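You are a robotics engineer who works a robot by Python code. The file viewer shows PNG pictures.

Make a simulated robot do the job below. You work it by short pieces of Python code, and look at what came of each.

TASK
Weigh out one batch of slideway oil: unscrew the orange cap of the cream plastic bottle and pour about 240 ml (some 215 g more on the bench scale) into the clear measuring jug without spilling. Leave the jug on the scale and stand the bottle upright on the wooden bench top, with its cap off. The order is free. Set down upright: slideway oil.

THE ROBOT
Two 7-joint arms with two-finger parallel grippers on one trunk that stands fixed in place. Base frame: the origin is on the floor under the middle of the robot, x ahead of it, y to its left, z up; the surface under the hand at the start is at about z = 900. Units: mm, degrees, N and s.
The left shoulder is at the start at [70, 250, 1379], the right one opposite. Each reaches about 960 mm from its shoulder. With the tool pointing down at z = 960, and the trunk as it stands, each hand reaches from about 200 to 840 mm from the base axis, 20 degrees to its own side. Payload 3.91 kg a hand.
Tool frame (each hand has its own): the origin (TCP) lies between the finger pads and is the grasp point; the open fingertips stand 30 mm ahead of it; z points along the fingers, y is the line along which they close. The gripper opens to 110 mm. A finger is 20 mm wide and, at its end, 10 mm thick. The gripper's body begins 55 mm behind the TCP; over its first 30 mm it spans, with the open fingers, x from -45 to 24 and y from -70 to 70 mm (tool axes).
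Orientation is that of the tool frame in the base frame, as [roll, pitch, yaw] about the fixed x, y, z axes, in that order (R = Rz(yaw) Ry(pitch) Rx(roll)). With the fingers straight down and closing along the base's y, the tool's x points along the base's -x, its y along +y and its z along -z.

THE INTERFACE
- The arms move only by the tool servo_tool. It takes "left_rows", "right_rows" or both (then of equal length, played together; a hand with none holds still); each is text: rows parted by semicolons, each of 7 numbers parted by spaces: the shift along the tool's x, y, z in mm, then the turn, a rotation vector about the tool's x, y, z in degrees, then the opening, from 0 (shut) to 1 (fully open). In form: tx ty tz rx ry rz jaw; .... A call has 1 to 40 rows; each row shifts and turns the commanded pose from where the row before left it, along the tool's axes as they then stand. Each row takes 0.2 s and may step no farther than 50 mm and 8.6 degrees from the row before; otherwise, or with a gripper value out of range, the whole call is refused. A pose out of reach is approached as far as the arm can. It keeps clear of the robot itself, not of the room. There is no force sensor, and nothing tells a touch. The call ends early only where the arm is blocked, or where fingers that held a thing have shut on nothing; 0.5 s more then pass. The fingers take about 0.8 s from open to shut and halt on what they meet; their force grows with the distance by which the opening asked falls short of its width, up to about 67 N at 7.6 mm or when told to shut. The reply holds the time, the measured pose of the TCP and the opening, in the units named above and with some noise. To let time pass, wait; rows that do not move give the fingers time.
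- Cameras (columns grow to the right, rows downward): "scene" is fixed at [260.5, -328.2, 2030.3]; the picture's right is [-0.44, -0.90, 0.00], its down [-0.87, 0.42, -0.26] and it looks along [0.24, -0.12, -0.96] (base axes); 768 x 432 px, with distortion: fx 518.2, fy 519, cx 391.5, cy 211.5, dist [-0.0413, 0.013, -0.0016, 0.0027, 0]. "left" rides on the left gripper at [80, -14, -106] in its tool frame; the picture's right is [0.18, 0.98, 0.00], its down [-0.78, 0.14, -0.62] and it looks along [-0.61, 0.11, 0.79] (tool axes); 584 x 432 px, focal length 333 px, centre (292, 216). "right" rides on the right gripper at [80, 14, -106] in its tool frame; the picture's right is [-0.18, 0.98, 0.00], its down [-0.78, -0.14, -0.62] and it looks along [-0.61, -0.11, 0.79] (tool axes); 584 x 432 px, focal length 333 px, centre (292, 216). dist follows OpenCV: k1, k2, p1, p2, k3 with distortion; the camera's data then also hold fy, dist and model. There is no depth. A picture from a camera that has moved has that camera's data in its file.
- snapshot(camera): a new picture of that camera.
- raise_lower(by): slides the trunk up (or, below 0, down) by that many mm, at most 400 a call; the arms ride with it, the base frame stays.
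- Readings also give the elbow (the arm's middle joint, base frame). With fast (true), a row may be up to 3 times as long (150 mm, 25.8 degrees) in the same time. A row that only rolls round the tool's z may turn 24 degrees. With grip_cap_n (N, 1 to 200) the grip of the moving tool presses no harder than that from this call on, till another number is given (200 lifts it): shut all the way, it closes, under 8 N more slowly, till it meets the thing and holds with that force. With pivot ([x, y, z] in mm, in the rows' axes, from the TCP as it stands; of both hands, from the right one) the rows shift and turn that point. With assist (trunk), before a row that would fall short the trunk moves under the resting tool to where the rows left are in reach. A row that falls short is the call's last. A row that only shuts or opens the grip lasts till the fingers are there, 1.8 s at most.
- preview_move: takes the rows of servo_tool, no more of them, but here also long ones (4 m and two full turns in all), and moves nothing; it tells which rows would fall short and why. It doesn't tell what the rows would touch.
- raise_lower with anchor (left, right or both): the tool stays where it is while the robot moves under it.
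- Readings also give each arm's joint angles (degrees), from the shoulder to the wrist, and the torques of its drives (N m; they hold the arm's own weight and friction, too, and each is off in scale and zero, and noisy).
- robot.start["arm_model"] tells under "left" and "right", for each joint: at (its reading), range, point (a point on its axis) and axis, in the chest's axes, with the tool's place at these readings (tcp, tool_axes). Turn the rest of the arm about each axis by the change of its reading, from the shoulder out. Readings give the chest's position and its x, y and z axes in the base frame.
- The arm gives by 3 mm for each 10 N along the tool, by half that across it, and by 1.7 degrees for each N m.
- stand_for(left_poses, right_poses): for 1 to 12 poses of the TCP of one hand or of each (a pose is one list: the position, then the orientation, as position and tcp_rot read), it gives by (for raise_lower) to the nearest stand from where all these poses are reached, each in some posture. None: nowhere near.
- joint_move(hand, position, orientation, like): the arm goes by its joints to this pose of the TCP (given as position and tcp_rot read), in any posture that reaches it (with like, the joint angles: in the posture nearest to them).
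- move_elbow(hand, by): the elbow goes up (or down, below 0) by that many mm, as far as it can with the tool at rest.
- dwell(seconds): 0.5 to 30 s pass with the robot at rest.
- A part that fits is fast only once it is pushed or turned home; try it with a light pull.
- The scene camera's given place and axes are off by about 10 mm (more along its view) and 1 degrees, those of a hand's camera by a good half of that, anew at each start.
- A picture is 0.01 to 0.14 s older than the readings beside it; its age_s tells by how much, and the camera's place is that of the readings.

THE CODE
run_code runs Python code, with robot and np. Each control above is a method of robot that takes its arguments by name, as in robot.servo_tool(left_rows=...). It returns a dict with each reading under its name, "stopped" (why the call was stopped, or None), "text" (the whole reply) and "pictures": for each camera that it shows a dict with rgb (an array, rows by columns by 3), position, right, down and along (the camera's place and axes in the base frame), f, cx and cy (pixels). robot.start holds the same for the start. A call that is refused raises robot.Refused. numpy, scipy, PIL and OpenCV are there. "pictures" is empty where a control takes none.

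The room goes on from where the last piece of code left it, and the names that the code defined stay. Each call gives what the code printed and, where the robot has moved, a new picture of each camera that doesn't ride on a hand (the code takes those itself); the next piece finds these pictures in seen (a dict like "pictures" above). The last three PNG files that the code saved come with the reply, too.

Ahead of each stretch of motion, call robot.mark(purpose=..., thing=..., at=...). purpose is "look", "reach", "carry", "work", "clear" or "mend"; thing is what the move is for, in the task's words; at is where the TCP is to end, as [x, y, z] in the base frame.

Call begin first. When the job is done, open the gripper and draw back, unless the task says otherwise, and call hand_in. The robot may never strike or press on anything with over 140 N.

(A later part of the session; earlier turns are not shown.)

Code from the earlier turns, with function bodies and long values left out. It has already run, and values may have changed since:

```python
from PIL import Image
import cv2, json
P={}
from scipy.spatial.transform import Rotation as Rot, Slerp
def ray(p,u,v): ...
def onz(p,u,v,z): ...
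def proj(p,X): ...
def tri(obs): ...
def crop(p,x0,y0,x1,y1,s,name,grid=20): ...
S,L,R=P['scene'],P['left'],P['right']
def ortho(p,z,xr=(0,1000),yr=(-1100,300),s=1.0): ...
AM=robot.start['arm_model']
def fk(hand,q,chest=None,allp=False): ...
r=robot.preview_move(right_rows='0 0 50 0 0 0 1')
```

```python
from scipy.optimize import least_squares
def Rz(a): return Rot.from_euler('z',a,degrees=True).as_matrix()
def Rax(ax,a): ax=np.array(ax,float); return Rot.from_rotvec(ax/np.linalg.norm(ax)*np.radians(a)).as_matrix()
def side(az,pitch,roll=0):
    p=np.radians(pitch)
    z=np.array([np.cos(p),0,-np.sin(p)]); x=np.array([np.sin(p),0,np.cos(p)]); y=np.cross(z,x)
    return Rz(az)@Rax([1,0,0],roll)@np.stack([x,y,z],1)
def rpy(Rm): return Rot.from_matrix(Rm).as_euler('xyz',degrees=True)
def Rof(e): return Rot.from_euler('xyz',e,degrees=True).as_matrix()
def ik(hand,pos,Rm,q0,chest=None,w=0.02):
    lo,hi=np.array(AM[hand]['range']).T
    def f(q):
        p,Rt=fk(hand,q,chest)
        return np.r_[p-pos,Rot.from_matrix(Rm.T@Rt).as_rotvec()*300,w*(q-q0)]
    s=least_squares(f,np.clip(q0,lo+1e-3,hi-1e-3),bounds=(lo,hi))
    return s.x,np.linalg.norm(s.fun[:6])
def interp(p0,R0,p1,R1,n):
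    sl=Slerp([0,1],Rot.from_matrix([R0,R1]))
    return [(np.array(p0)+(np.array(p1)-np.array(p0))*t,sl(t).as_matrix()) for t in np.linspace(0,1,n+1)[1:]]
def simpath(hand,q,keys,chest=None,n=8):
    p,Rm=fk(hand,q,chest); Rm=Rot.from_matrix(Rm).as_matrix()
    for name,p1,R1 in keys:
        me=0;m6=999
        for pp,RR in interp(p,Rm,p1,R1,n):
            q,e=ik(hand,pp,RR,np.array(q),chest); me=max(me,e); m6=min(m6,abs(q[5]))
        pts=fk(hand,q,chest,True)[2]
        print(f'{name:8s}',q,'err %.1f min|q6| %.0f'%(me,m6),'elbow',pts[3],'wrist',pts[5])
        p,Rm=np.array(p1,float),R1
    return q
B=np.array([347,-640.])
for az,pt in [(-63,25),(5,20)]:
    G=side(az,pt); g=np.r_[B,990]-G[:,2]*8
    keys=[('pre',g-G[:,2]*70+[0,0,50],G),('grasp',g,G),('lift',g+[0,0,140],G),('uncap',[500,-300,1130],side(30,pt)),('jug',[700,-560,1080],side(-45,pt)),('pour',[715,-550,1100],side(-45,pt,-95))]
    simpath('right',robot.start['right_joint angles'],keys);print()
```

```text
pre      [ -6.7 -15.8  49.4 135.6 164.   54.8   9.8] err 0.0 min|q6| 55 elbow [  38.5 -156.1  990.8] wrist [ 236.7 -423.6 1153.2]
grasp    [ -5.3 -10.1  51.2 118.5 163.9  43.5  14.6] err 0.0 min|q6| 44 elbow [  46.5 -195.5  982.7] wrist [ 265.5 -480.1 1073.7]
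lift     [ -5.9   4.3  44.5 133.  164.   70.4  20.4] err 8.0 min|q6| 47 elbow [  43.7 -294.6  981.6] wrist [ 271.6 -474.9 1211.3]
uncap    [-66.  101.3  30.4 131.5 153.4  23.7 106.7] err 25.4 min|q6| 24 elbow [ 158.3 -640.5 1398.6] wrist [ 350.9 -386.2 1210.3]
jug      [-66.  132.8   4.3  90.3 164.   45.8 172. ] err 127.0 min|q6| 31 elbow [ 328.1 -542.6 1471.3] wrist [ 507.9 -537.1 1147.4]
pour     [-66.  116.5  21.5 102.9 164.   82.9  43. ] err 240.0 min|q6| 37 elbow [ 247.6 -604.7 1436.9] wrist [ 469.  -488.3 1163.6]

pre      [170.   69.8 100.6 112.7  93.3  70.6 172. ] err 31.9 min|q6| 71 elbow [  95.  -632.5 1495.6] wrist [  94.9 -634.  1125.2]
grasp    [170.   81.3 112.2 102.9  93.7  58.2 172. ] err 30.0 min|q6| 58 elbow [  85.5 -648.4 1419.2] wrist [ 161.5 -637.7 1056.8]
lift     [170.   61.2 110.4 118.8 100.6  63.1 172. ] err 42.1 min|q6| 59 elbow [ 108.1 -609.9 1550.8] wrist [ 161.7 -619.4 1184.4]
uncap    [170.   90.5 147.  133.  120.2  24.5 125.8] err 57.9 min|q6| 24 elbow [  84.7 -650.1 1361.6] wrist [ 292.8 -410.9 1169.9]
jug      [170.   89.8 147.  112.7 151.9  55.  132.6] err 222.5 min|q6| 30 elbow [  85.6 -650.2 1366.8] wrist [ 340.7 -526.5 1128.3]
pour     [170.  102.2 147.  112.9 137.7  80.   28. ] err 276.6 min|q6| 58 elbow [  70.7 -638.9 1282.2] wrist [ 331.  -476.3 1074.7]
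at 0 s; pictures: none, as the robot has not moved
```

```python
def ikel(hand,pos,Rm,q0,eldir,chest=None,we=0.03):
    lo,hi=np.array(AM[hand]['range']).T
    def f(q):
        p,Rt,pts=fk(hand,q,chest,True)
        return np.r_[p-pos,Rot.from_matrix(Rm.T@Rt).as_rotvec()*300,we*(pts[3]-pts[1]-400*np.array(eldir)/np.linalg.norm(eldir))]
    s=least_squares(f,np.clip(q0,lo+1e-3,hi-1e-3),bounds=(lo,hi))
    return s.x,np.linalg.norm(s.fun[:6])
def sols(hand,pos,Rm,eldir,chest=None):
    out=[]
    sg=1 if hand=='right' else -1
    for q5 in [-90,90]:
      for q6 in [-50,50]:
        for q7 in [-90,90]:
            q,e=ikel(hand,np.array(pos,float),Rm,np.array([30,30,sg*20,90,q5,q6,q7]),eldir,chest)
            if e<2 and not any(np.abs(q-o).max()<8 for o in out): out.append(q)
    return out
for name,pos,Rm in [('g-63',[344,-633,990],side(-63,25)),('g5',[340,-640,990],side(5,20)),('uncap',[500,-300,1130],side(20,20)),('jug',[700,-560,1080],side(-45,20)),('pour',[715,-550,1100],side(-45,20,-95))]:
    for el in [(0,-1,0),(0,-.7,-.7),(0,-.2,-1),(1,0,0)]:
        for q in sols('right',pos,Rm,el): print(name,el,q,fk('right',q,None,True)[2][3])
```

```text
g-63 (0, -1, 0) [ 30.8  87.8 -88.4 118.1  -7.  -84.8 -40.1] [  89.5 -649.1 1348.6]
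g-63 (0, -1, 0) [  7.  -17.8  64.  118.1  -7.  -39.9 172. ] [ 126.4 -144.9  996.4]
g-63 (0, -1, 0) [  87.2    9.2  147.   118.1 -154.9   67.2 -131.1] [ 462.5 -324.6 1343.1]
g-63 (0, -1, 0) [-44.9  69.1   0.9 118.1 164.   80.4 118.3] [ -15.4 -624.  1263.5]
g-63 (0, -0.7, -0.7) [-39.6  45.8  12.8 118.1 -23.2 -71.9 -86.3] [ -89.8 -540.1 1153.7]
g-63 (0, -0.7, -0.7) [  7.  -17.9  64.  118.1  -7.  -39.9 172. ] [ 126.3 -144.9  996.4]
g-63 (0, -0.7, -0.7) [  40.9  -22.8   99.   118.1 -164.    42.7  -61.6] [ 314.8 -113.4 1092.4]
g-63 (0, -0.7, -0.7) [-39.6  45.8  12.8 118.1 156.8  71.9  93.7] [ -89.8 -540.1 1153.7]
g-63 (0, -0.2, -1) [ -14.7   -1.4   41.4  118.1  -22.   -47.6 -146.9] [ -16.  -254.   987.7]
g-63 (0, -0.2, -1) [  7.  -17.9  64.  118.1  -7.1 -39.8 172. ] [ 126.4 -144.6  996.5]
g-63 (0, -0.2, -1) [  40.5  -22.9   98.6  118.1 -164.    42.5  -61.2] [ 312.5 -112.9 1090.7]
g-63 (0, -0.2, -1) [-14.7  -1.4  41.4 118.1 157.9  47.6  33.2] [ -16.  -254.   987.7]
g-63 (1, 0, 0) [  -1.6  -13.    55.   118.1  -13.9  -41.7 -172. ] [  71.1 -176.5  985.1]
g-63 (1, 0, 0) [ 84.    4.5 143.6 118.1  26.  -64.6  54.8] [ 464.6 -293.1 1321.2]
g-63 (1, 0, 0) [  84.     4.5  143.6  118.1 -154.    64.6 -125.2] [ 464.6 -293.  1321.3]
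g-63 (1, 0, 0) [  87.    85.8 -147.   118.    -5.4  -85.4  -36.3] [ 110.3 -648.3 1360. ]
g-63 (1, 0, 0) [ -3.8 -11.5  52.6 118.  164.   42.4  12.5] [  56.9 -186.4  983.6]
g5 (0, -1, 0) [ -66.    54.1   30.8   99.8   17.1   20.3 -138.8] [-128.8 -580.4 1270.9]
g5 (0, -1, 0) [-58.8  46.7  33.3  99.9 164.  -20.1  68.6] [-148.3 -549.1 1226.6]
g5 (0, -1, 0) [  91.7   47.9  147.    99.9  123.   100.9 -168.9] [ 331.2 -554.2 1369.5]
g5 (0, -0.7, -0.7) [-31.8  20.8  50.3  99.8 -81.8  49.6 -69.1] [-112.2 -407.  1058.7]
g5 (0, -0.7, -0.7) [-31.7  20.8  50.3  99.8  98.2 -49.6 110.9] [-112.1 -407.  1058.6]
g5 (0, -0.7, -0.7) [  77.6   33.6  139.9   99.8  142.2  115.  -155.4] [ 385.7 -482.4 1293.7]
g5 (0, -0.2, -1) [  -1.7    5.2   75.    99.9 -109.1   85.1  -72.7] [  64.3 -305.8  982.2]
g5 (0, -0.2, -1) [ -1.7   5.2  75.   99.8  70.9 -85.1 107.3] [  64.3 -305.9  982.2]
g5 (0, -0.2, -1) [  77.5   33.5  139.8   99.8  142.4  115.  -155.3] [ 386.1 -481.6 1293.2]
g5 (1, 0, 0) [  32.4    4.9  104.3   99.9 -142.5  115.   -94.2] [ 279.  -303.9 1041. ]
g5 (1, 0, 0) [  32.4    4.9  104.3   99.9   37.5 -115.    85.8] [ 279.  -303.9 1041. ]
g5 (1, 0, 0) [ -66.    54.1   30.8   99.8   17.2   20.3 -138.9] [-128.6 -580.5 1271. ]
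g5 (1, 0, 0) [  77.6   33.5  139.8   99.9  142.3  115.  -155.3] [ 386.3 -481.4 1293.6]
uncap (0, -1, 0) [ 54.6  81.5 -89.7 134.1 -23.  -35.5 -82.6] [ 135.3 -642.8 1333.3]
uncap (0, -1, 0) [-12.9  25.5   9.3 134.   40.1 -50.6 172. ] [   9.9 -425.7 1023.9]
uncap (0, -1, 0) [ -13.3   58.    -7.8  134.1 -164.    33.2   38.8] [  40.7 -588.  1165.6]
uncap (0, -1, 0) [ 54.7  81.5 -89.7 134.1 156.9  35.5  97.5] [ 135.2 -642.8 1333.3]
uncap (0, -0.7, -0.7) [ -14.7   46.    -0.6  134.1   28.1  -38.  -161.4] [  19.6 -538.1 1105. ]
uncap (0, -0.7, -0.7) [-12.8  25.3   9.3 134.1  39.9 -50.8 172. ] [  10.3 -424.4 1023.2]
uncap (0, -0.7, -0.7) [ -14.7   46.    -0.6  134.1 -152.    38.    18.6] [  19.6 -538.1 1105. ]
uncap (0, -0.7, -0.7) [ 17.2  79.  -49.5 134.1 164.   33.2  85.9] [ 110.3 -640.  1295.7]
uncap (0, -0.2, -1) [ -14.5   38.5    3.2  134.1   33.5  -42.2 -172. ] [  12.2 -500.2 1071.3]
uncap (0, -0.2, -1) [ -8.7   8.8  17.1 134.1  42.8 -62.9 155.8] [  29.7 -317.2  986. ]
uncap (0, -0.2, -1) [  -8.8    8.8   17.1  134.1 -137.2   62.9  -24.2] [  29.6 -317.2  986. ]
uncap (0, -0.2, -1) [ 16.5  78.9 -48.7 134.  164.   33.2  85.7] [ 109.6 -639.8 1294.5]
uncap (1, 0, 0) [ 106.7   75.2 -147.   134.   -32.7  -41.6  -64.9] [ 183.6 -634.1 1395.1]
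uncap (1, 0, 0) [  8.  -23.   38.8 134.   37.4 -88.4 125.7] [ 138.2 -105.6 1011.4]
uncap (1, 0, 0) [   8.   -23.    38.8  134.1 -142.6   88.4  -54.3] [ 138.1 -105.6 1011.4]
uncap (1, 0, 0) [ 106.7   75.2 -147.   134.   147.3   41.6  115.1] [ 183.5 -634.1 1395.1]
jug (0, -1, 0) [ 65.   60.1 -89.9  87.5   1.8 -69.1 -73.3] [ 267.5 -586.8 1287.2]
jug (0, -1, 0) [ 38.9 -14.4  51.   87.5 -30.9 -32.5 172. ] [ 326.1 -165.9 1082.1]
jug (0, -1, 0) [ 101.1   -3.6  147.    87.4 -146.7   37.5 -159.4] [ 466.2 -236.1 1439.1]
jug (0, -1, 0) [ 100.1   49.2 -144.8   87.5 -164.    65.3  132.7] [ 339.6 -545.2 1409.9]
jug (0, -1, 0) [ 25.8  44.2 -25.6  87.5 164.   65.3  74.1] [ 214.6 -522.9 1123.1]
jug (0, -0.7, -0.7) [  24.    41.1  -20.6   87.5  -17.7  -64.3 -110. ] [ 212.6 -507.9 1107. ]
jug (0, -0.7, -0.7) [ 38.8 -14.4  50.9  87.5 -30.8 -32.5 172. ] [ 325.8 -166.1 1081.8]
jug (0, -0.7, -0.7) [  79.4  -20.9  110.7   87.4 -164.    23.9 -106. ] [ 443.  -124.9 1301.5]
jug (0, -0.7, -0.7) [  99.9   49.3 -144.5   87.4 -164.    65.4  132.5] [ 339.3 -545.6 1409. ]
jug (0, -0.7, -0.7) [ 24.   41.1 -20.6  87.5 162.3  64.3  70.1] [ 212.6 -507.9 1106.9]
jug (0, -0.2, -1) [  21.4   15.9    9.9   87.5  -29.5  -53.1 -139.2] [ 229.  -363.3 1028.7]
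jug (0, -0.2, -1) [ 38.8 -14.4  51.   87.5 -30.9 -32.5 172. ] [ 325.8 -165.8 1081.9]
jug (0, -0.2, -1) [  79.   -21.   110.3   87.4 -164.    23.8 -105.6] [ 442.3 -124.1 1299.5]
jug (0, -0.2, -1) [  99.9   49.2 -144.5   87.4 -164.    65.4  132.6] [ 339.5 -545.4 1409. ]
jug (0, -0.2, -1) [ 21.4  15.9   9.9  87.5 150.5  53.1  40.8] [ 228.9 -363.3 1028.7]
jug (1, 0, 0) [  31.9   -7.4   38.5   87.4  -33.7  -38.2 -172. ] [ 294.2 -211.1 1048.8]
jug (1, 0, 0) [ 98.8  -6.8 142.4  87.5  32.7 -35.2  26.5] [ 466.9 -214.8 1424. ]
jug (1, 0, 0) [  98.8   -6.8  142.4   87.5 -147.3   35.2 -153.5] [ 466.9 -214.8 1424. ]
jug (1, 0, 0) [ 101.    48.1 -147.    87.4 -163.4   65.   134.3] [ 344.2 -540.4 1415. ]
jug (1, 0, 0) [ 101.    48.1 -147.    87.4   16.6  -65.   -45.7] [ 344.2 -540.4 1415. ]
jug (1, 0, 0) [ 56.9 -22.6  78.1  87.4 164.   23.9 -47.4] [ 388.4 -114.7 1176.2]
pour (0, -1, 0) [  47.4  -19.5   61.9   72.5 -151.6  -21.6 -172. ] [ 358.7 -133.4 1126.3]
pour (0, -1, 0) [ 31.4  29.8 -25.   72.8 -53.5 -76.6 172. ] [ 269.3 -441.8 1088.5]
pour (0, -1, 0) [ 59.8  46.1 -84.2  72.7 164.   93.8  16.6] [ 323.9 -524.7 1234.1]
pour (0, -0.7, -0.7) [  47.3  -19.5   61.8   72.5 -151.5  -21.6 -172. ] [ 358.3 -133.6 1125.7]
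pour (0, -0.7, -0.7) [ 31.3  29.5 -24.6  72.7 -54.  -76.4 172. ] [ 269.2 -440.2 1087.4]
pour (0, -0.7, -0.7) [ 34.1  33.9 -33.3  72.7 132.2  80.5  -4.5] [ 274.2 -464.2 1108.3]
pour (0, -0.2, -1) [  47.2  -19.5   61.8   72.6 -151.5  -21.6 -172. ] [ 358.2 -133.4 1125.8]
pour (0, -0.2, -1) [ 27.7  13.2   1.1  72.7 -74.2 -60.2 163.6] [ 269.1 -342.3 1043.3]
pour (0, -0.2, -1) [ 27.6  13.2   1.1  72.7 105.8  60.2 -16.3] [ 269.1 -342.3 1043.3]
pour (1, 0, 0) [  50.5  -20.9   67.6   72.6 -164.   -20.2 -163.5] [ 368.7 -124.8 1142.6]
pour (1, 0, 0) [  40.7  -15.1   48.7   72.7 -126.2  -27.   172. ] [ 335.  -160.3 1091.7]
pour (1, 0, 0) [ 92.4  -7.6 147.   72.6 -99.5  54.8  74. ] [ 468.8 -207.9 1378.7]
at 0 s; pictures: none, as the robot has not moved
```

```python
def eltarget(hand,pos,Rm,sw,chest=None):
    sh=fk(hand,[0,0,0,2,0,0,0],chest,True)[2][1]; w=np.array(pos)-190*Rm[:,2]
    a=(w-sh)/np.linalg.norm(w-sh); dn=np.array([0,0,-1.])+a[2]*a; dn/=np.linalg.norm(dn)
    out=np.cross(dn,a)*(1 if hand=='right' else -1)
    d=np.linalg.norm(w-sh); x=(400**2-370**2+d*d)/(2*d); r=np.sqrt(max(400**2-x*x,1))
    return a*x+r*(dn*np.cos(np.radians(sw))+out*np.sin(np.radians(sw)))
OB=[(360,-438,50,965),(360,-438,36,1006),(495,-260,50,1006),(175,-532,52,1010)]
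def clear(pts,rad):
    m=999
    for ox,oy,r,h in OB:
        dr=np.maximum(np.hypot(pts[:,0]-ox,pts[:,1]-oy)-r,0); dz=np.maximum(pts[:,2]-h,0)
        m=min(m,(np.hypot(dr,dz)-rad).min())
    return m
def armclear(hand,q,chest=None):
    pts=fk(hand,q,chest,True)[2]; t=np.linspace(0,1,15)[:,None]
    return clear(pts[3]+(pts[5]-pts[3])*t,55)
for dz in [0,120]:
  ch=np.array(robot.start['chest position'])+[0,0,dz]
  for name,pos,Rm in [('grasp',[344,-633,985],side(-63,27)),('lift',[400,-570,1130],side(-55,27)),('uncap',[540,-280,1130],side(-20,27)),('jug',[690,-550,1080],side(-48,27,-30)),('pour',[715,-555,1110],side(-48,27,-92))]:
    q=np.array([0,30,10,100,-30,-60,50.])
    for sw in [15,35,55,75]:
        q,e=ikel('right',np.array(pos,float),Rm@Rz(180),q,eltarget('right',pos,Rm,sw,ch),ch)
        print(dz,name,sw,q[:4],'A q5,6,7',np.array([q[4]+180,-q[5],q[6]]),'B',np.array([q[4],q[5],q[6]-180]),'e%.1f'%e,fk('right',q,ch,True)[2][3],'clr %.0f'%armclear('right',q,ch))
def drawrev(p,base,Rm,prof,box,s,name,extra=None):
    x0,y0,x1,y1=box
    a=np.array(Image.fromarray(p['rgb']).crop(box).resize(((x1-x0)*s,(y1-y0)*s),Image.BICUBIC))
    th=np.linspace(0,2*np.pi,40)
    for r,h in prof:
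        X=np.array(base)+(Rm@np.stack([r*np.cos(th),r*np.sin(th),np.full(40,h)])).T
        for u,v in proj(p,X): cv2.circle(a,(int((u-x0+.5)*s),int((v-y0+.5)*s)),1,(0,255,255),-1)
    if extra is not None:
        for u,v in proj(p,extra): cv2.circle(a,(int((u-x0+.5)*s),int((v-y0+.5)*s)),2,(255,0,255),-1)
    Image.fromarray(a).save(name)
drawrev(R,[344,-638.5,900],np.eye(3),[(35,3),(35,125),(18.5,178),(18.5,195)],(260,60,400,200),7,'a.png')
```

```text
0 grasp 15 [-15.8   0.5  40.1 117.9] A q5,6,7 [159.   50.2  34.7] B [ -21.   -50.2 -145.3] e0.0 [ -23.1 -267.   989.7] clr 10
0 grasp 35 [-25.3  14.   29.9 117.9] A q5,6,7 [156.2  57.   55.1] B [ -23.8  -57.  -124.9] e0.0 [ -78.1 -357.1 1022.6] clr 2
0 grasp 55 [-32.9  28.9  21.4 117.9] A q5,6,7 [156.4  64.2  73.7] B [ -23.6  -64.2 -106.3] e0.0 [-101.8 -450.1 1077.5] clr 8
0 grasp 75 [-39.1  44.6  13.7 117.9] A q5,6,7 [158.9  71.   91.4] B [-21.1 -71.  -88.6] e0.0 [ -91.4 -534.6 1147.9] clr 18
0 lift 15 [ -8.7  10.1  31.6 134.4] A q5,6,7 [164.7  75.7  27.3] B [ -15.3  -75.7 -152.7] e0.0 [  28.5 -330.7  988.7] clr 78
0 lift 35 [-17.5  25.7  25.  134.4] A q5,6,7 [167.   80.4  46.2] B [ -13.   -80.4 -133.8] e0.0 [ -19.  -431.6 1033.1] clr 62
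0 lift 55 [-25.7  42.1  20.4 134.4] A q5,6,7 [170.7  84.1  65. ] B [  -9.3  -84.1 -115. ] e0.0 [ -38.9 -523.6 1107.3] clr 90
0 lift 75 [-34.8  58.9  18.2 134.4] A q5,6,7 [175.3  86.4  83.9] B [ -4.7 -86.4 -96.1] e0.0 [ -28.6 -595.9 1202.5] clr 144
0 uncap 15 [  3.   12.9 -12.6 131.9] A q5,6,7 [158.6  79.   32.4] B [ -21.4  -79.  -147.6] e0.0 [ 110.9 -335.5  989.5] clr 100
0 uncap 35 [  9.   29.6 -24.4 131.9] A q5,6,7 [162.9  85.3  50.3] B [ -17.1  -85.3 -129.7] e0.0 [ 143.7 -440.5 1034. ] clr -4
0 uncap 55 [ 20.9  44.4 -41.2 131.9] A q5,6,7 [168.9  89.9  68.6] B [ -11.1  -89.9 -111.4] e0.0 [ 190.  -520.6 1108.4] clr 43
0 uncap 75 [ 42.9  54.7 -67.8 131.9] A q5,6,7 [176.   92.4  87.3] B [ -4.  -92.4 -92.7] e0.0 [ 244.  -566.  1203.8] clr 140
0 jug 15 [26.  16.6  2.1 83.7] A q5,6,7 [139.4  71.6  24.1] B [ -40.6  -71.6 -155.9] e0.0 [ 256.8 -365.1 1043.3] clr 16
0 jug 35 [ 27.4  29.3 -13.8  83.7] A q5,6,7 [151.   79.5  35.8] B [ -29.   -79.5 -144.2] e0.0 [ 249.8 -441.9 1076.2] clr 30
0 jug 55 [ 33.6  41.1 -32.8  83.7] A q5,6,7 [163.7  84.8  48.6] B [ -16.3  -84.8 -131.4] e0.0 [ 255.7 -504.8 1131.1] clr 71
0 jug 75 [ 46.6  50.1 -57.5  83.6] A q5,6,7 [177.3  87.1  62.3] B [  -2.7  -87.1 -117.7] e0.0 [ 273.9 -546.4 1201.6] clr 124
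0 pour 15 [33.  14.3 -3.  66.7] A q5,6,7 [106.   72.2 -11.6] B [ -74.   -72.2 -191.6] e0.0 [ 298.6 -348.1 1064.3] clr 27
0 pour 35 [ 35.3  24.6 -20.8  66.7] A q5,6,7 [121.5  82.6  -6.9] B [ -58.5  -82.6 -186.9] e0.0 [ 297.8 -410.4 1090.4] clr 31
0 pour 55 [ 41.5  33.7 -40.9  66.7] A q5,6,7 [137.6  91.4   0.3] B [ -42.4  -91.4 -179.7] e0.0 [ 307.4 -461.  1134. ] clr 66
0 pour 75 [ 51.9  40.1 -64.2  66.7] A q5,6,7 [154.8  97.7   9.8] B [ -25.2  -97.7 -170.2] e0.0 [ 326.2 -494.  1189.9] clr 108
120 grasp 15 [-15.6  -1.3  38.3 100.3] A q5,6,7 [146.2  34.1  49.2] B [ -33.8  -34.1 -130.8] e0.0 [ -22.  -253.8 1109.1] clr 23
120 grasp 35 [-23.4  11.3  25.4 100.3] A q5,6,7 [142.2  43.6  69.7] B [ -37.8  -43.6 -110.3] e0.0 [ -67.9 -336.9 1133.1] clr 21
120 grasp 55 [-28.6  25.2  13.5 100.3] A q5,6,7 [143.1  53.3  86.6] B [-36.9 -53.3 -93.4] e0.0 [ -84.3 -424.7 1173.2] clr 22
120 grasp 75 [-30.8  39.8   1.1 100.3] A q5,6,7 [147.1  62.4 102. ] B [-32.9 -62.4 -78. ] e0.0 [ -69.1 -506.7 1224.6] clr 24
120 lift 15 [-15.8   3.7  29.1 122.2] A q5,6,7 [157.2  55.7  36.5] B [ -22.8  -55.7 -143.5] e0.0 [ -20.9 -285.9 1110.5] clr 141
120 lift 35 [-22.9  19.   19.7 122.2] A q5,6,7 [155.9  63.   55.8] B [ -24.1  -63.  -124.2] e0.0 [ -57.9 -387.2 1145. ] clr 134
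120 lift 55 [-27.9  35.3  11.1 122.2] A q5,6,7 [157.2  70.3  73.8] B [ -22.8  -70.3 -106.2] e0.0 [ -63.4 -484.5 1202.8] clr 148
120 lift 75 [-30.5  52.    2.2 122.2] A q5,6,7 [160.8  76.8  91.4] B [-19.2 -76.8 -88.6] e0.0 [ -36.8 -565.9 1276.9] clr 156
120 uncap 15 [ -6.6  13.1 -13.7 120. ] A q5,6,7 [151.2  60.6  43.3] B [ -28.8  -60.6 -136.7] e0.0 [  45.5 -336.3 1108.4] clr 152
120 uncap 35 [ -0.4  28.7 -27.  120. ] A q5,6,7 [152.7  69.   60.8] B [ -27.3  -69.  -119.2] e0.0 [  86.3 -434.4 1143.4] clr 101
120 uncap 55 [ 11.6  42.2 -45.2 120. ] A q5,6,7 [156.7  76.7  77.7] B [ -23.3  -76.7 -102.3] e0.0 [ 146.4 -508.4 1202.1] clr 137
120 uncap 75 [ 32.3  51.1 -71.5 120. ] A q5,6,7 [162.6  83.   94.7] B [-17.4 -83.  -85.3] e0.0 [ 218.5 -549.3 1277.2] clr 167
120 jug 15 [23.1 14.5  1.4 69.7] A q5,6,7 [131.9  60.8  38.5] B [ -48.1  -60.8 -141.5] e0.0 [ 241.1 -350.6 1150.5] clr 96
120 jug 35 [ 24.6  25.3 -15.8  69.7] A q5,6,7 [143.9  68.8  48.2] B [ -36.1  -68.8 -131.8] e0.0 [ 239.6 -416.4 1175.9] clr 106
120 jug 55 [ 30.   35.2 -35.4  69.7] A q5,6,7 [156.7  74.6  59. ] B [ -23.3  -74.6 -121. ] e0.0 [ 251.9 -471.4 1218.3] clr 129
120 jug 75 [ 40.3  42.7 -58.7  69.7] A q5,6,7 [170.1  78.   70.6] B [  -9.9  -78.  -109.4] e0.0 [ 276.6 -508.9 1272.7] clr 140
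120 pour 15 [33.9 12.2 -4.3 46.7] A q5,6,7 [98.4 70.1  8.3] B [ -81.6  -70.1 -171.7] e0.0 [ 305.8 -333.6 1185.4] clr 86
120 pour 35 [ 35.8  19.6 -23.3  46.7] A q5,6,7 [115.9  77.9  10.9] B [ -64.1  -77.9 -169.1] e0.0 [ 307.8 -377.  1202. ] clr 97
120 pour 55 [ 40.4  25.9 -43.6  46.7] A q5,6,7 [133.5  84.7  15.6] B [ -46.5  -84.7 -164.4] e0.0 [ 318.7 -412.8 1229.6] clr 109
120 pour 75 [ 47.4  30.4 -65.5  46.7] A q5,6,7 [151.4  89.7  22.1] B [ -28.6  -89.7 -157.9] e0.0 [ 337.2 -436.6 1265.1] clr 119
at 0 s; pictures: a.png
```

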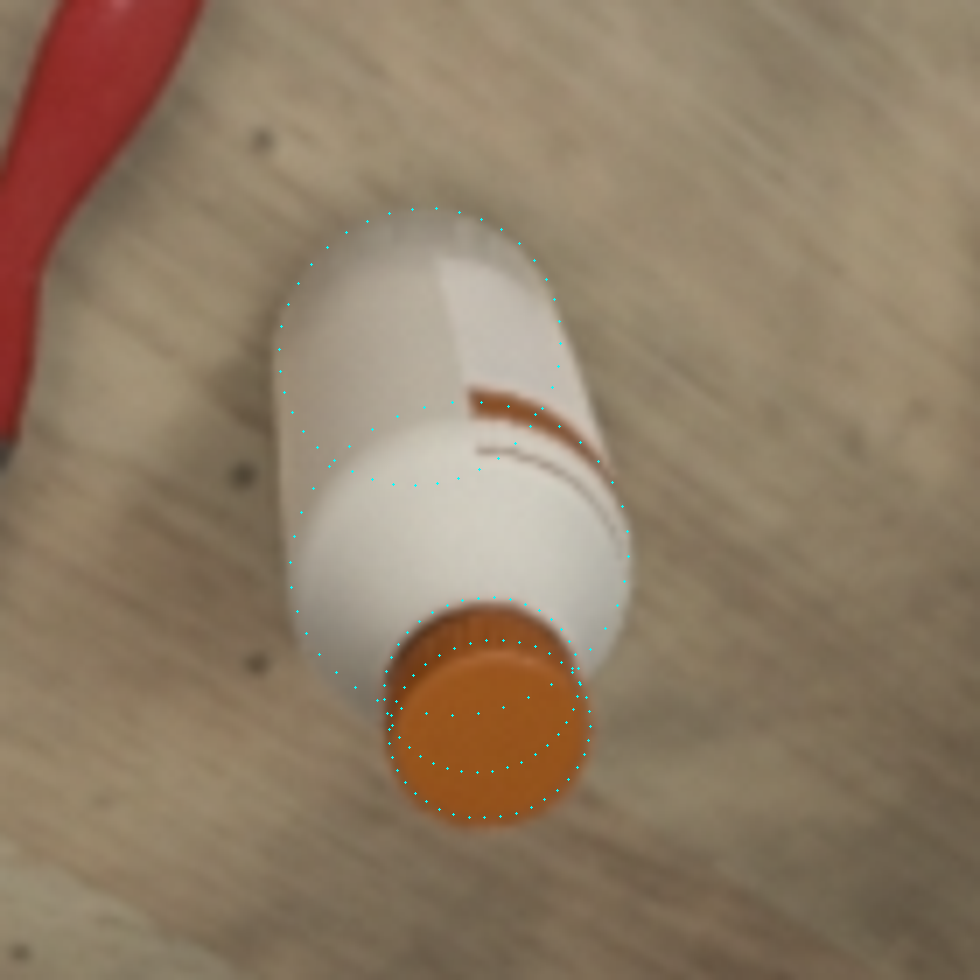

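```python
crop(S,560,40,680,140,8,'a.png',10)
G=side(-63,27); g=np.array([344,-638.5,985])-8*np.array([np.cos(np.radians(-63)),np.sin(np.radians(-63)),0])
for dz in [0,110]:
  ch=np.array(robot.start['chest position'])+[0,0,dz]
  q0=np.array(robot.start['right_joint angles'])
  p0,R0=fk('right',q0)
  q0,e=ik('right',p0,Rot.from_matrix(R0).as_matrix(),q0,ch)
  pre=g-G[:,2]*85+[0,0,25]
  q1,e=ikel('right',pre,G,np.array([-25,20,20,115,150,55,70.]),eltarget('right',pre,G,45,ch),ch)
  print(dz,pre,q0,q1,e)
  for nm,qq in [('A',q1),('B',q1*[1,1,1,1,1,-1,1]-[0,0,0,0,180,0,180])]:
    for t in np.linspace(0,1,9):
        p,Rm,pts=fk('right',q0+(qq-q0)*t,ch,True)
        a=(pre-p0)/np.linalg.norm(pre-p0)
        print(nm,'%.2f'%t,p,'dev %.0f'%np.linalg.norm(np.cross(p-p0,a)),'z',np.round(Rm[:,2],2),'el',pts[3],'wr',pts[5])
print(robot.stand_for(right_poses=[list(g)+list(rpy(G)),[715,-555,1110]+list(rpy(side(-48,27,-92)))]))
```

```text
0 [ 306.  -563.9 1048.6] [115.4  12.8  73.4 111.6  63.4  90.2  52. ] [-35.9  19.4  23.6 134.9 154.6  71.8  63.5] 0.0003427161442114786
A 0.00 [ 203.4 -659.9 1368.9] dev 0 z [ 0. -0. -1.] el [ 416.6 -357.5 1549.4] wr [ 202.7 -659.8 1558.9]
A 0.12 [ 191.2 -684.4 1359.3] dev 29 z [-0.2 -0.2 -0.9] el [ 451.6 -362.4 1429.9] wr [ 231.6 -639.5 1539.5]
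A 0.25 [ 190.1 -705.2 1364.5] dev 46 z [-0.4 -0.5 -0.8] el [ 446.7 -367.  1305.9] wr [ 265.7 -614.7 1513.5]
A 0.38 [ 209.6 -718.  1373. ] dev 56 z [-0.5 -0.7 -0.5] el [ 402.5 -371.4 1190.3] wr [ 301.2 -586.1 1474.6]
A 0.50 [ 250.4 -719.1 1367.8] dev 76 z [-0.4 -0.9 -0.3] el [ 323.9 -375.6 1095. ] wr [ 330.2 -554.5 1419.4]
A 0.62 [ 301.7 -705.2 1333.2] dev 103 z [-0.2 -1.  -0.1] el [ 219.3 -379.7 1030.1] wr [ 343.4 -520.6 1349.5]
A 0.75 [ 342.9 -674.6 1261.8] dev 114 z [ 0.1 -1.  -0.1] el [  99.6 -383.6 1002.2] wr [ 332.9 -485.1 1271.4]
A 0.88 [ 350.3 -627.1 1159.9] dev 84 z [ 0.3 -0.9 -0.2] el [ -22.4 -387.4 1014.1] wr [ 294.5 -449.  1195.8]
A 1.00 [ 306.  -563.9 1048.6] dev 0 z [ 0.4 -0.8 -0.5] el [-134.  -391.  1064.5] wr [ 229.1 -413.1 1134.8]
B 0.00 [ 203.4 -659.9 1368.9] dev 0 z [ 0. -0. -1.] el [ 416.6 -357.5 1549.4] wr [ 202.7 -659.8 1558.9]
B 0.12 [ 107.8 -675.5 1399.9] dev 82 z [-0.7 -0.2 -0.7] el [ 451.6 -362.4 1429.9] wr [ 231.5 -639.5 1539.5]
B 0.25 [  85.  -671.1 1497.2] dev 80 z [-0.9 -0.3 -0.1] el [ 446.7 -367.  1305.9] wr [ 265.7 -614.7 1513.6]
B 0.38 [ 160.8 -652.1 1584.3] dev 72 z [-0.7 -0.3  0.6] el [ 402.5 -371.4 1190.3] wr [ 301.2 -586.1 1474.6]
B 0.50 [ 298.5 -627.1 1592.1] dev 179 z [-0.2 -0.4  0.9] el [ 323.9 -375.6 1095. ] wr [ 330.2 -554.5 1419.4]
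B 0.62 [ 426.3 -604.  1498.7] dev 261 z [ 0.4 -0.4  0.8] el [ 219.3 -379.7 1030.1] wr [ 343.4 -520.5 1349.5]
B 0.75 [ 479.7 -586.9 1336.2] dev 256 z [ 0.8 -0.5  0.3] el [  99.6 -383.6 1002.2] wr [ 333.  -485.1 1271.4]
B 0.88 [ 433.6 -575.1 1166.7] dev 158 z [ 0.7 -0.7 -0.1] el [ -22.4 -387.4 1014.1] wr [ 294.5 -449.  1195.8]
B 1.00 [ 306.  -563.8 1048.5] dev 0 z [ 0.4 -0.8 -0.5] el [-134.  -391.  1064.5] wr [ 229.1 -413.  1134.8]
110 [ 306.  -563.9 1048.6] [108.7  15.   86.1 117.2  74.5  81.   48.5] [-35.6  15.6  17.3 120.  143.   59.6  75.2] 0.00036984518694120004
A 0.00 [ 203.4 -659.9 1368.9] dev 0 z [ 0.  0. -1.] el [ 431.2 -373.1 1612.2] wr [ 202.7 -659.8 1558.9]
A 0.12 [ 166.2 -702.3 1391.7] dev 43 z [-0.3 -0.3 -0.9] el [ 451.6 -373.2 1497.5] wr [ 217.1 -651.3 1567.6]
A 0.25 [ 161.8 -734.1 1431.2] dev 56 z [-0.5 -0.5 -0.7] el [ 436.6 -372.9 1381.9] wr [ 251.2 -635.1 1566.6]
A 0.38 [ 196.2 -751.6 1463.9] dev 67 z [-0.5 -0.7 -0.4] el [ 387.2 -372.2 1276. ] wr [ 297.2 -611.9 1543.7]
A 0.50 [ 260.9 -751.9 1465. ] dev 108 z [-0.4 -0.9 -0.1] el [ 308.  -371.1 1189.7] wr [ 341.5 -582.  1492.4]
A 0.62 [ 333.2 -733.1 1417.4] dev 154 z [-0.2 -1.   0. ] el [ 206.  -369.7 1131.2] wr [ 368.1 -546.3 1413.6]
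A 0.75 [ 382.3 -694.6 1318.9] dev 167 z [ 0.1 -1.   0. ] el [  90.6 -367.9 1106.4] wr [ 362.7 -505.6 1316.7]
A 0.88 [ 379.1 -637.5 1185.5] dev 119 z [ 0.3 -0.9 -0.2] el [ -27.4 -366.  1118.1] wr [ 316.6 -460.9 1217.4]
A 1.00 [ 306.  -563.9 1048.6] dev 0 z [ 0.4 -0.8 -0.5] el [-136.8 -363.8 1165.5] wr [ 229.1 -413.1 1134.8]
B 0.00 [ 203.4 -659.9 1368.9] dev 0 z [ 0.  0. -1.] el [ 431.2 -373.1 1612.2] wr [ 202.7 -659.8 1558.9]
B 0.12 [  91.5 -687.2 1429.6] dev 88 z [-0.7 -0.2 -0.7] el [ 451.6 -373.2 1497.5] wr [ 217.  -651.2 1567.6]
B 0.25 [  72.2 -697.5 1553.2] dev 72 z [-0.9 -0.3 -0.1] el [ 436.6 -372.9 1381.9] wr [ 251.2 -635.1 1566.6]
B 0.38 [ 164.1 -690.2 1654.3] dev 70 z [-0.7 -0.4  0.6] el [ 387.2 -372.2 1276. ] wr [ 297.2 -611.8 1543.7]
B 0.50 [ 320.4 -669.3 1659.8] dev 208 z [-0.1 -0.5  0.9] el [ 308.  -371.1 1189.7] wr [ 341.5 -582.  1492.4]
B 0.62 [ 459.3 -641.8 1550.2] dev 302 z [ 0.5 -0.5  0.7] el [ 206.  -369.7 1131.2] wr [ 368.1 -546.3 1413.6]
B 0.75 [ 511.  -613.9 1365.6] dev 292 z [ 0.8 -0.6  0.3] el [  90.6 -367.9 1106.4] wr [ 362.8 -505.6 1316.7]
B 0.88 [ 451.6 -588.4 1177.4] dev 178 z [ 0.7 -0.7 -0.2] el [ -27.4 -366.  1118.1] wr [ 316.6 -460.8 1217.4]
B 1.00 [ 306.  -563.8 1048.5] dev 0 z [ 0.4 -0.8 -0.5] el [-136.8 -363.8 1165.5] wr [ 229.1 -413.  1134.8]
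{'stopped': None, 'text': 'by: -200.0', 'by': -200.0, 'pictures': {}}
at 0 s; pictures: scene, a.png
```

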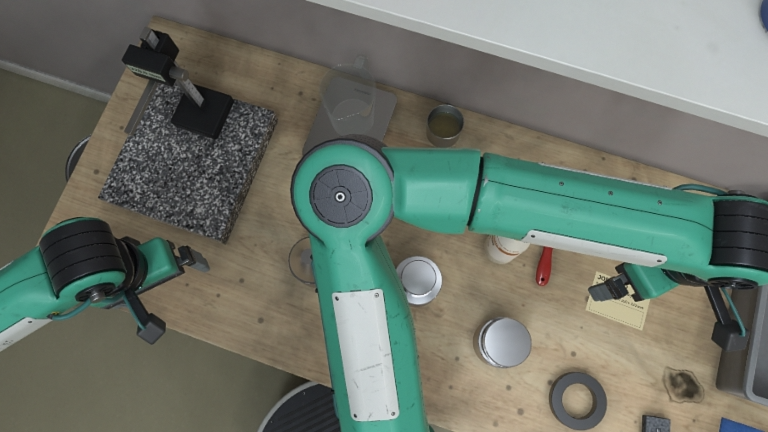

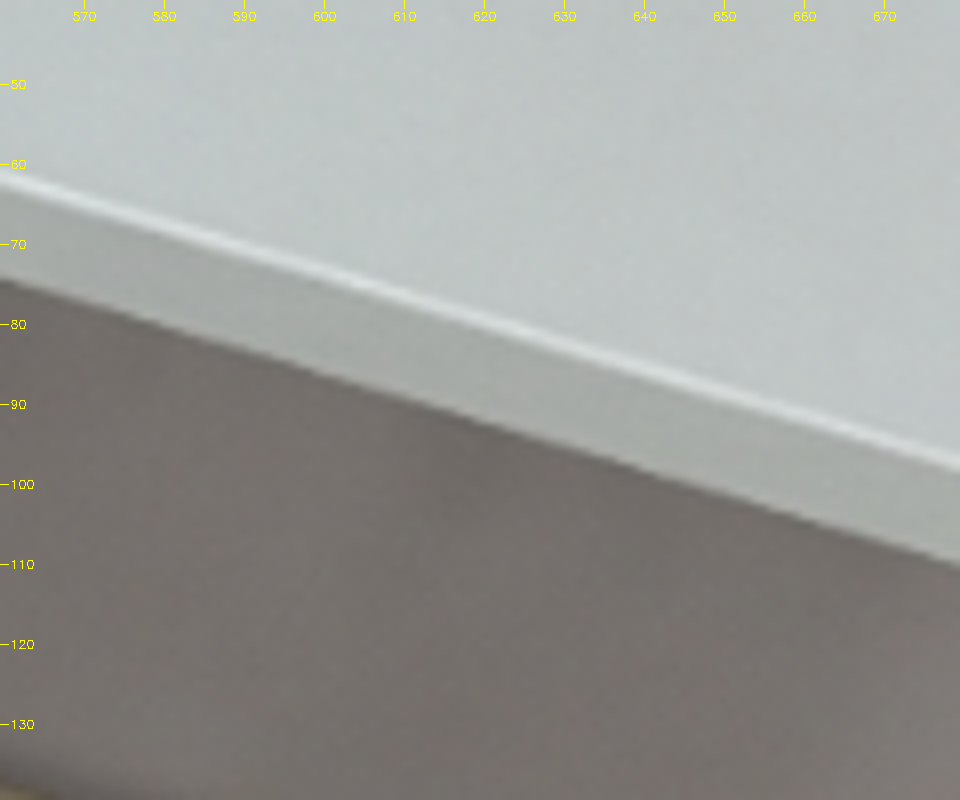

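```python
def sf(pos,Rm,hand='right'):
    try: return robot.stand_for(**{hand+'_poses':[[float(v) for v in list(pos)+list(rpy(Rm))]]})['by']
    except Exception as e: return str(e)
print('pre',sf(pre,G),sf(pre,G@Rz(180)))
print('grasp',sf(g,G),sf(g,G@Rz(180)))
for name,pos,Rm in [('lift',[400,-570,1130],side(-55,27)),('uncap',[540,-280,1130],side(-20,27)),('jug',[690,-550,1080],side(-48,27,-30)),('pour60',[715,-555,1090],side(-48,27,-60)),('pour',[715,-555,1110],side(-48,27,-92)),('pour p10',[715,-555,1110],side(-45,10,-92)),('pourL',[844,-376,1110],side(-25,27,92))]:
    print(name,sf(pos,Rm),sf(pos,Rm@Rz(180)))
```

```text
pre 0.0 0.0
grasp 0.0 0.0
lift 0.0 0.0
uncap 0.0 0.0
jug 0.0 0.0
pour60 -100.0 -100.0
pour -200.0 -200.0
pour p10 0.0 0.0
pourL -100.0 -100.0
at 0 s; pictures: scene
```

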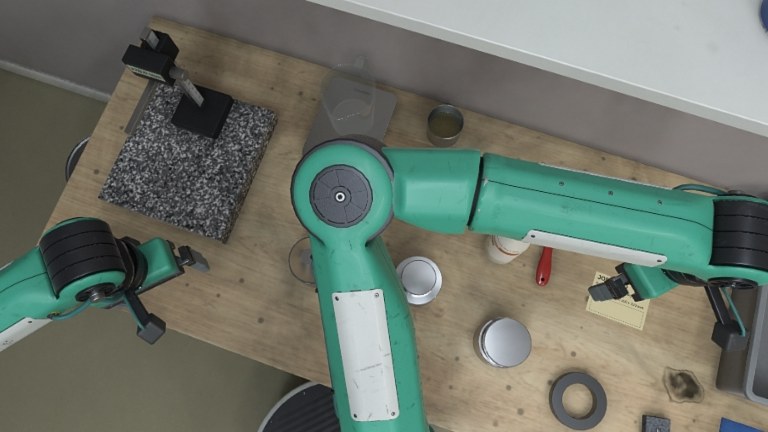

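```python
D=Rof([180,0,180])
for x in [600,650,700,750,780]: print(x,sf([x,-287,960],D), np.linalg.norm(np.array([x,-287,1150])-[70,-250,1379]))
for az in [-30,-40,-48,-60]:
    print(az,[ (pt,sf([715,-555,1110],side(az,pt,-92))) for pt in [0,10,15,20,27]])
print([ (x,sf([x,-400,1110],side(0,0,-92))) for x in [700,800,850,900,940]])
def rows_from(p,Rm,poses,jaws):
    out=[]; p=np.array(p,float)
    for (p1,R1),j in zip(poses,jaws):
        t=Rm.T@(np.array(p1)-p); rv=np.degrees(Rot.from_matrix(Rm.T@R1).as_rotvec())
        out.append(' '.join('%.3f'%v for v in list(t)+list(rv)+[j])); p,Rm=np.array(p1,float),R1
    return out
p0=np.array(robot.start['right_position']);R0=Rof(robot.start['right_tcp_rot'])
print(robot.preview_move(right_rows=';'.join(rows_from(p0,R0,[([715,-555,1110],side(-48,27,-92))],[1])))['text'])
print(robot.preview_move(right_rows=';'.join(rows_from(p0,R0,[(pre,G)],[1])))['text'])
print(robot.preview_move(right_rows=';'.join(rows_from(p0,R0,[(pre,G@Rz(180))],[1])))['text'])
```

```text
600 0.0 578.5412690551989
650 -100.0 624.667911773928
700 -200.0 671.3493874280366
750 -200.0 718.4775570607617
780 -200.0 746.9337320003697
-30 [(0, 0.0), (10, 0.0), (15, 0.0), (20, 0.0), (27, -100.0)]
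-40 [(0, 0.0), (10, 0.0), (15, 0.0), (20, -100.0), (27, -100.0)]
-48 [(0, 0.0), (10, -100.0), (15, -100.0), (20, -100.0), (27, -200.0)]
-60 [(0, -100.0), (10, -100.0), (15, -200.0), (20, -200.0), (27, -200.0)]
[(700, 0.0), (800, 0.0), (850, -200.0), (900, -200.0), (940, -200.0)]
right hand would fall short: row 1 (row 1: joint 5 at its end (1 is at the shoulder); short by 238.0 mm and 69.0 degrees; another posture of the arm reaches the last pose; with assist the robot looks for a place from which the rows are in reach)
every row is in reach
right hand would fall short: row 1 (row 1: joint 4, 5 at its end (1 is at the shoulder); short by 85.0 mm and 21.0 degrees; another posture of the arm reaches the last pose; with assist the robot looks for a place from which the rows are in reach)
at 0 s; pictures: scene
```

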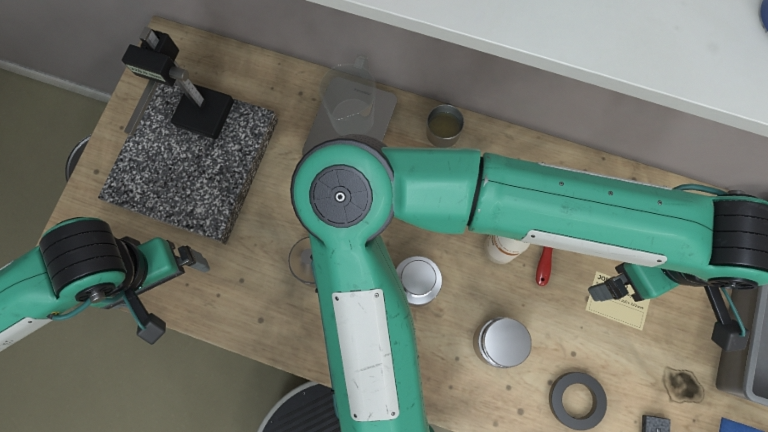

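```python
def prev(hand,poses,start):
    return robot.preview_move(**{hand+'_rows':';'.join(rows_from(start[0],start[1],poses,[1]*len(poses)))})['text']
for pt in [20,27]:
  G=side(-63,pt); pre=g-G[:,2]*85+[0,0,25]
  chain=[(pre,G),(g,G),(g+[0,0,60],G),([450,-570,1125],side(-55,pt)),([560,-280,1130],side(-20,pt)),([640,-520,1100],side(-45,pt)),([690,-550,1080],side(-45,pt,-30)),([715,-555,1090],side(-45,pt,-60)),([715,-555,1110],side(-45,pt,-100)),([690,-550,1080],side(-45,pt,-30)),([500,-580,1040],side(-55,pt)),(g,G),(pre,G)]
  print(prev('right',chain,(p0,R0)))
  q=np.array(robot.start['right_joint angles'])
  for pp,RR in interp(p0,R0,pre,G,16):
    q,e=ik('right',pp,RR,q); pts=fk('right',q,None,True)[2]
    print(pp,q,'%.1f'%e,pts[3],pts[5],'%.0f'%armclear('right',q))
```

```text
right hand would fall short: row 5, 6, 7, 8, 9, 10, 11 (row 5: the arm would meet the other arm; short by 249.0 mm and 28.0 degrees; another posture of the arm reaches the last pose; with assist the robot looks for a place from which the rows are in reach)
[ 214.4 -655.  1347. ] [112.    9.4  75.8 115.2  66.7  84.6  46.6] 0.0 [ 431.6 -334.4 1530.2] [ 222.8 -640.3 1536.2] 471
[ 220.4 -648.7 1326.4] [109.1   6.   78.  119.2  70.6  79.   40.2] 0.0 [ 443.  -311.8 1512.4] [ 235.1 -618.3 1513.4] 451
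[ 226.3 -642.3 1305.9] [106.2   2.7  80.3 123.1  75.6  73.6  33.6] 0.0 [ 452.4 -288.7 1493.2] [ 245.6 -596.  1489.2] 426
[ 232.3 -636.  1285.4] [103.1  -0.6  82.8 126.8  81.6  68.5  26.7] 0.0 [ 459.7 -265.7 1472.1] [ 254.  -573.7 1463.6] 400
[ 238.3 -629.7 1264.9] [ 99.7  -3.9  85.4 130.3  88.9  64.2  19.3] 0.0 [ 465.  -242.9 1447.8] [ 260.5 -551.6 1436.6] 373
[ 244.3 -623.4 1244.3] [ 95.6  -7.1  88.  133.5  97.5  60.8  11.6] 0.0 [ 468.  -220.4 1418.5] [ 265.  -530.1 1408.6] 345
[ 250.3 -617.1 1223.8] [ 90.5 -10.4  90.2 136.2 107.3  58.7   4. ] 0.0 [ 467.6 -197.8 1382.4] [ 267.5 -509.5 1379.5] 317
[ 256.3 -610.8 1203.3] [ 84.5 -13.8  92.  138.4 117.6  57.8  -2.8] 0.0 [ 461.9 -174.6 1340.1] [ 268.  -490.  1349.6] 281
[ 262.2 -604.4 1182.8] [ 77.6 -17.3  93.4 140.  128.   57.3  -8.4] 0.0 [ 449.1 -150.6 1294. ] [ 266.8 -472.1 1319. ] 240
[ 268.2 -598.1 1162.2] [ 70.1 -20.9  94.2 141.  138.3  56.5 -12.9] 0.0 [ 428.1 -126.1 1247.8] [ 263.8 -455.7 1288. ] 204
[ 274.2 -591.8 1141.7] [ 73.  -23.  103.3 141.2 152.7  49.7 -28.5] 0.0 [ 428.7 -111.9 1264.7] [ 259.4 -441.3 1256.7] 202
[ 280.2 -585.5 1121.2] [ 72.9 -23.  108.4 140.3 164.   48.7 -41.4] 10.3 [ 427.6 -111.4 1262. ] [ 254.6 -437.6 1232.4] 179
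[ 286.2 -579.2 1100.7] [ 62.6 -23.  101.9 138.3 164.   53.6 -39. ] 37.0 [ 402.3 -112.  1202. ] [ 251.5 -449.9 1219.7] 163
[ 292.1 -572.8 1080.1] [  1.8 -23.   55.3 137.6 156.1  54.8  16.4] 0.0 [  93.7 -109.2 1004.6] [ 239.4 -410.5 1163.5] 119
[ 298.1 -566.5 1059.6] [ -5.1 -23.   51.9 135.2 158.6  47.   15.3] 0.0 [  49.6 -108.6 1004.7] [ 231.4 -404.7 1133.4] 96
[ 304.1 -560.2 1039.1] [-11.  -22.3  48.9 132.4 160.7  39.2  13.3] 0.0 [  12.1 -112.4 1007.3] [ 223.  -401.1 1104. ] 73
right hand would fall short: row 5, 6, 7 (row 5: the arm would meet the other arm; short by 231.0 mm and 26.0 degrees; another posture of the arm reaches the last pose; with assist the robot looks for a place from which the rows are in reach)
[ 214.5 -655.2 1347.6] [112.3   9.6  75.9 114.9  66.4  84.9  46.4] 0.0 [ 430.6 -335.8 1531.9] [ 222.1 -642.  1537. ] 472
[ 220.6 -649.1 1327.6] [109.7   6.5  78.1 118.6  70.1  79.7  40. ] 0.0 [ 441.2 -314.7 1516.1] [ 233.9 -621.7 1515.2] 453
[ 226.7 -643.  1307.7] [107.1   3.4  80.4 122.3  74.6  74.5  33.3] 0.0 [ 450.  -293.3 1499.3] [ 243.9 -601.  1492.2] 429
[ 232.8 -636.9 1287.8] [104.5   0.3  82.9 125.8  80.1  69.7  26.2] 0.0 [ 457.1 -272.  1481.1] [ 252.1 -580.3 1468.1] 405
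[ 238.9 -630.9 1267.8] [101.5  -2.7  85.5 129.2  86.7  65.4  18.6] 0.0 [ 462.6 -251.1 1460.4] [ 258.5 -559.7 1442.9] 379
[ 245.  -624.8 1247.9] [ 98.1  -5.7  88.  132.2  94.6  62.1  10.7] 0.0 [ 466.5 -230.6 1435.6] [ 263.1 -539.6 1416.8] 353
[ 251.1 -618.7 1228. ] [ 93.8  -8.6  90.4 134.9 103.5  60.    2.6] 0.0 [ 468.2 -210.4 1405.1] [ 265.8 -520.3 1389.9] 327
[ 257.2 -612.6 1208. ] [ 88.6 -11.5  92.4 137.2 113.3  59.1  -4.9] 0.0 [ 466.4 -189.9 1368.4] [ 266.8 -501.9 1362.2] 300
[ 263.3 -606.5 1188.1] [ 82.6 -14.6  94.  139.  123.2  59.  -11.6] 0.0 [ 459.2 -168.8 1326.9] [ 266.1 -484.8 1334. ] 268
[ 269.4 -600.4 1168.2] [ 76.  -17.8  95.2 140.2 133.2  59.1 -17.2] 0.0 [ 445.6 -147.  1283.4] [ 263.9 -469.1 1305.4] 230
[ 275.5 -594.3 1148.2] [ 69.  -21.   95.9 140.8 142.9  59.  -21.9] 0.0 [ 425.1 -125.2 1240.6] [ 260.3 -455.  1276.5] 197
[ 281.6 -588.2 1128.3] [ 70.  -23.  102.9 140.8 155.1  54.5 -34.8] 0.0 [ 422.2 -111.9 1246.1] [ 255.5 -442.7 1247.7] 192
[ 287.7 -582.2 1108.4] [ 69.7 -23.  107.  139.8 164.   54.  -46.1] 10.3 [ 420.8 -111.6 1242.8] [ 251.6 -440.7 1226.2] 171
[ 293.8 -576.1 1088.5] [ 61.  -23.  101.2 137.8 164.   58.3 -44.9] 35.0 [ 397.3 -112.  1193. ] [ 251.3 -451.7 1215.6] 159
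[ 299.9 -570.  1068.5] [  3.3 -23.   57.7 137.2 163.2  57.6   4.2] 0.0 [ 102.9 -109.7 1005.1] [ 236.3 -417.4 1162.3] 115
[ 306.  -563.9 1048.6] [ -8.8 -18.8  49.2 134.9 164.   52.5  10.3] 0.0 [  25.2 -135.9  997.6] [ 229.1 -413.  1134.8] 92
at 0 s; pictures: scene
```

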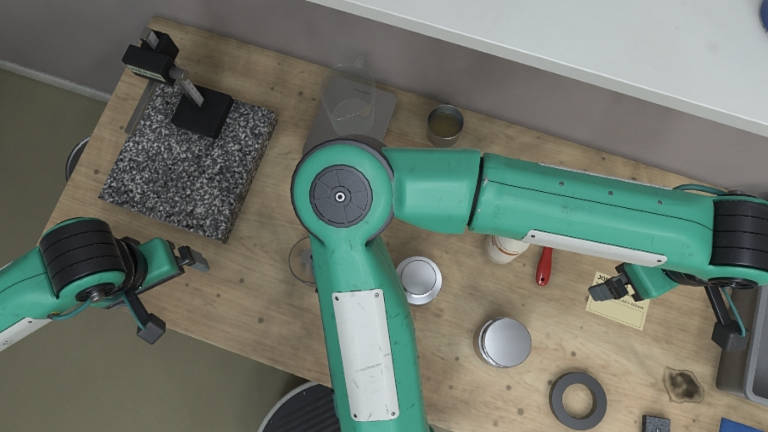

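```python
def box(x,y,z,n=12):
    pts=[]
    for i,(a,b,c) in enumerate([(x,y,z),(y,z,x),(z,x,y)]):
        for t in np.linspace(a[0],a[1],n):
            for u in b:
                for v in c: pts.append(np.roll([t,u,v],i))
    return np.array(pts)
pl=np.array(robot.start['left_position']);Rl=Rof(robot.start['left_tcp_rot'])
body=box((-45,24),(-70,70),(-120,-55),25)
fing=np.r_[box((-10,10),(55,65),(-30,30)),box((-10,10),(-65,-55),(-30,30))]
def cambox(sy):
    rr=np.array([-0.18*sy,0.98,0]);dd=np.array([-0.78,-0.14*sy,-0.62]);aa=np.array([-0.61,-0.11*sy,0.79])
    return np.array([80,14*sy,-106])+box((-15,15),(-15,15),(-25,0),6)@np.stack([rr,dd,aa])
drawrev(S,[0,0,0],np.eye(3),[],(30,200,230,360),6,'a.png',pl+np.r_[body,fing,cambox(-1)]@Rl.T)
def circ(c,r,z): th=np.linspace(0,2*np.pi,50); return np.stack([c[0]+r*np.cos(th),c[1]+r*np.sin(th),np.full(50,z)],1)
ex=np.r_[circ((357,-436),33,1005),circ((357,-436),48,960),circ((357,-436),48,900),circ((174,-530),49,1002),circ((174,-530),52,900)]
drawrev(R,[0,0,0],np.eye(3),[],(330,0,510,150),6,'b.png',ex)
drawrev(S,[344,-638.5,900],np.eye(3),[(35,0)],(380,220,560,380),6,'c.png',ex)
```

```text
at 0 s; pictures: a.png, b.png, c.png
```

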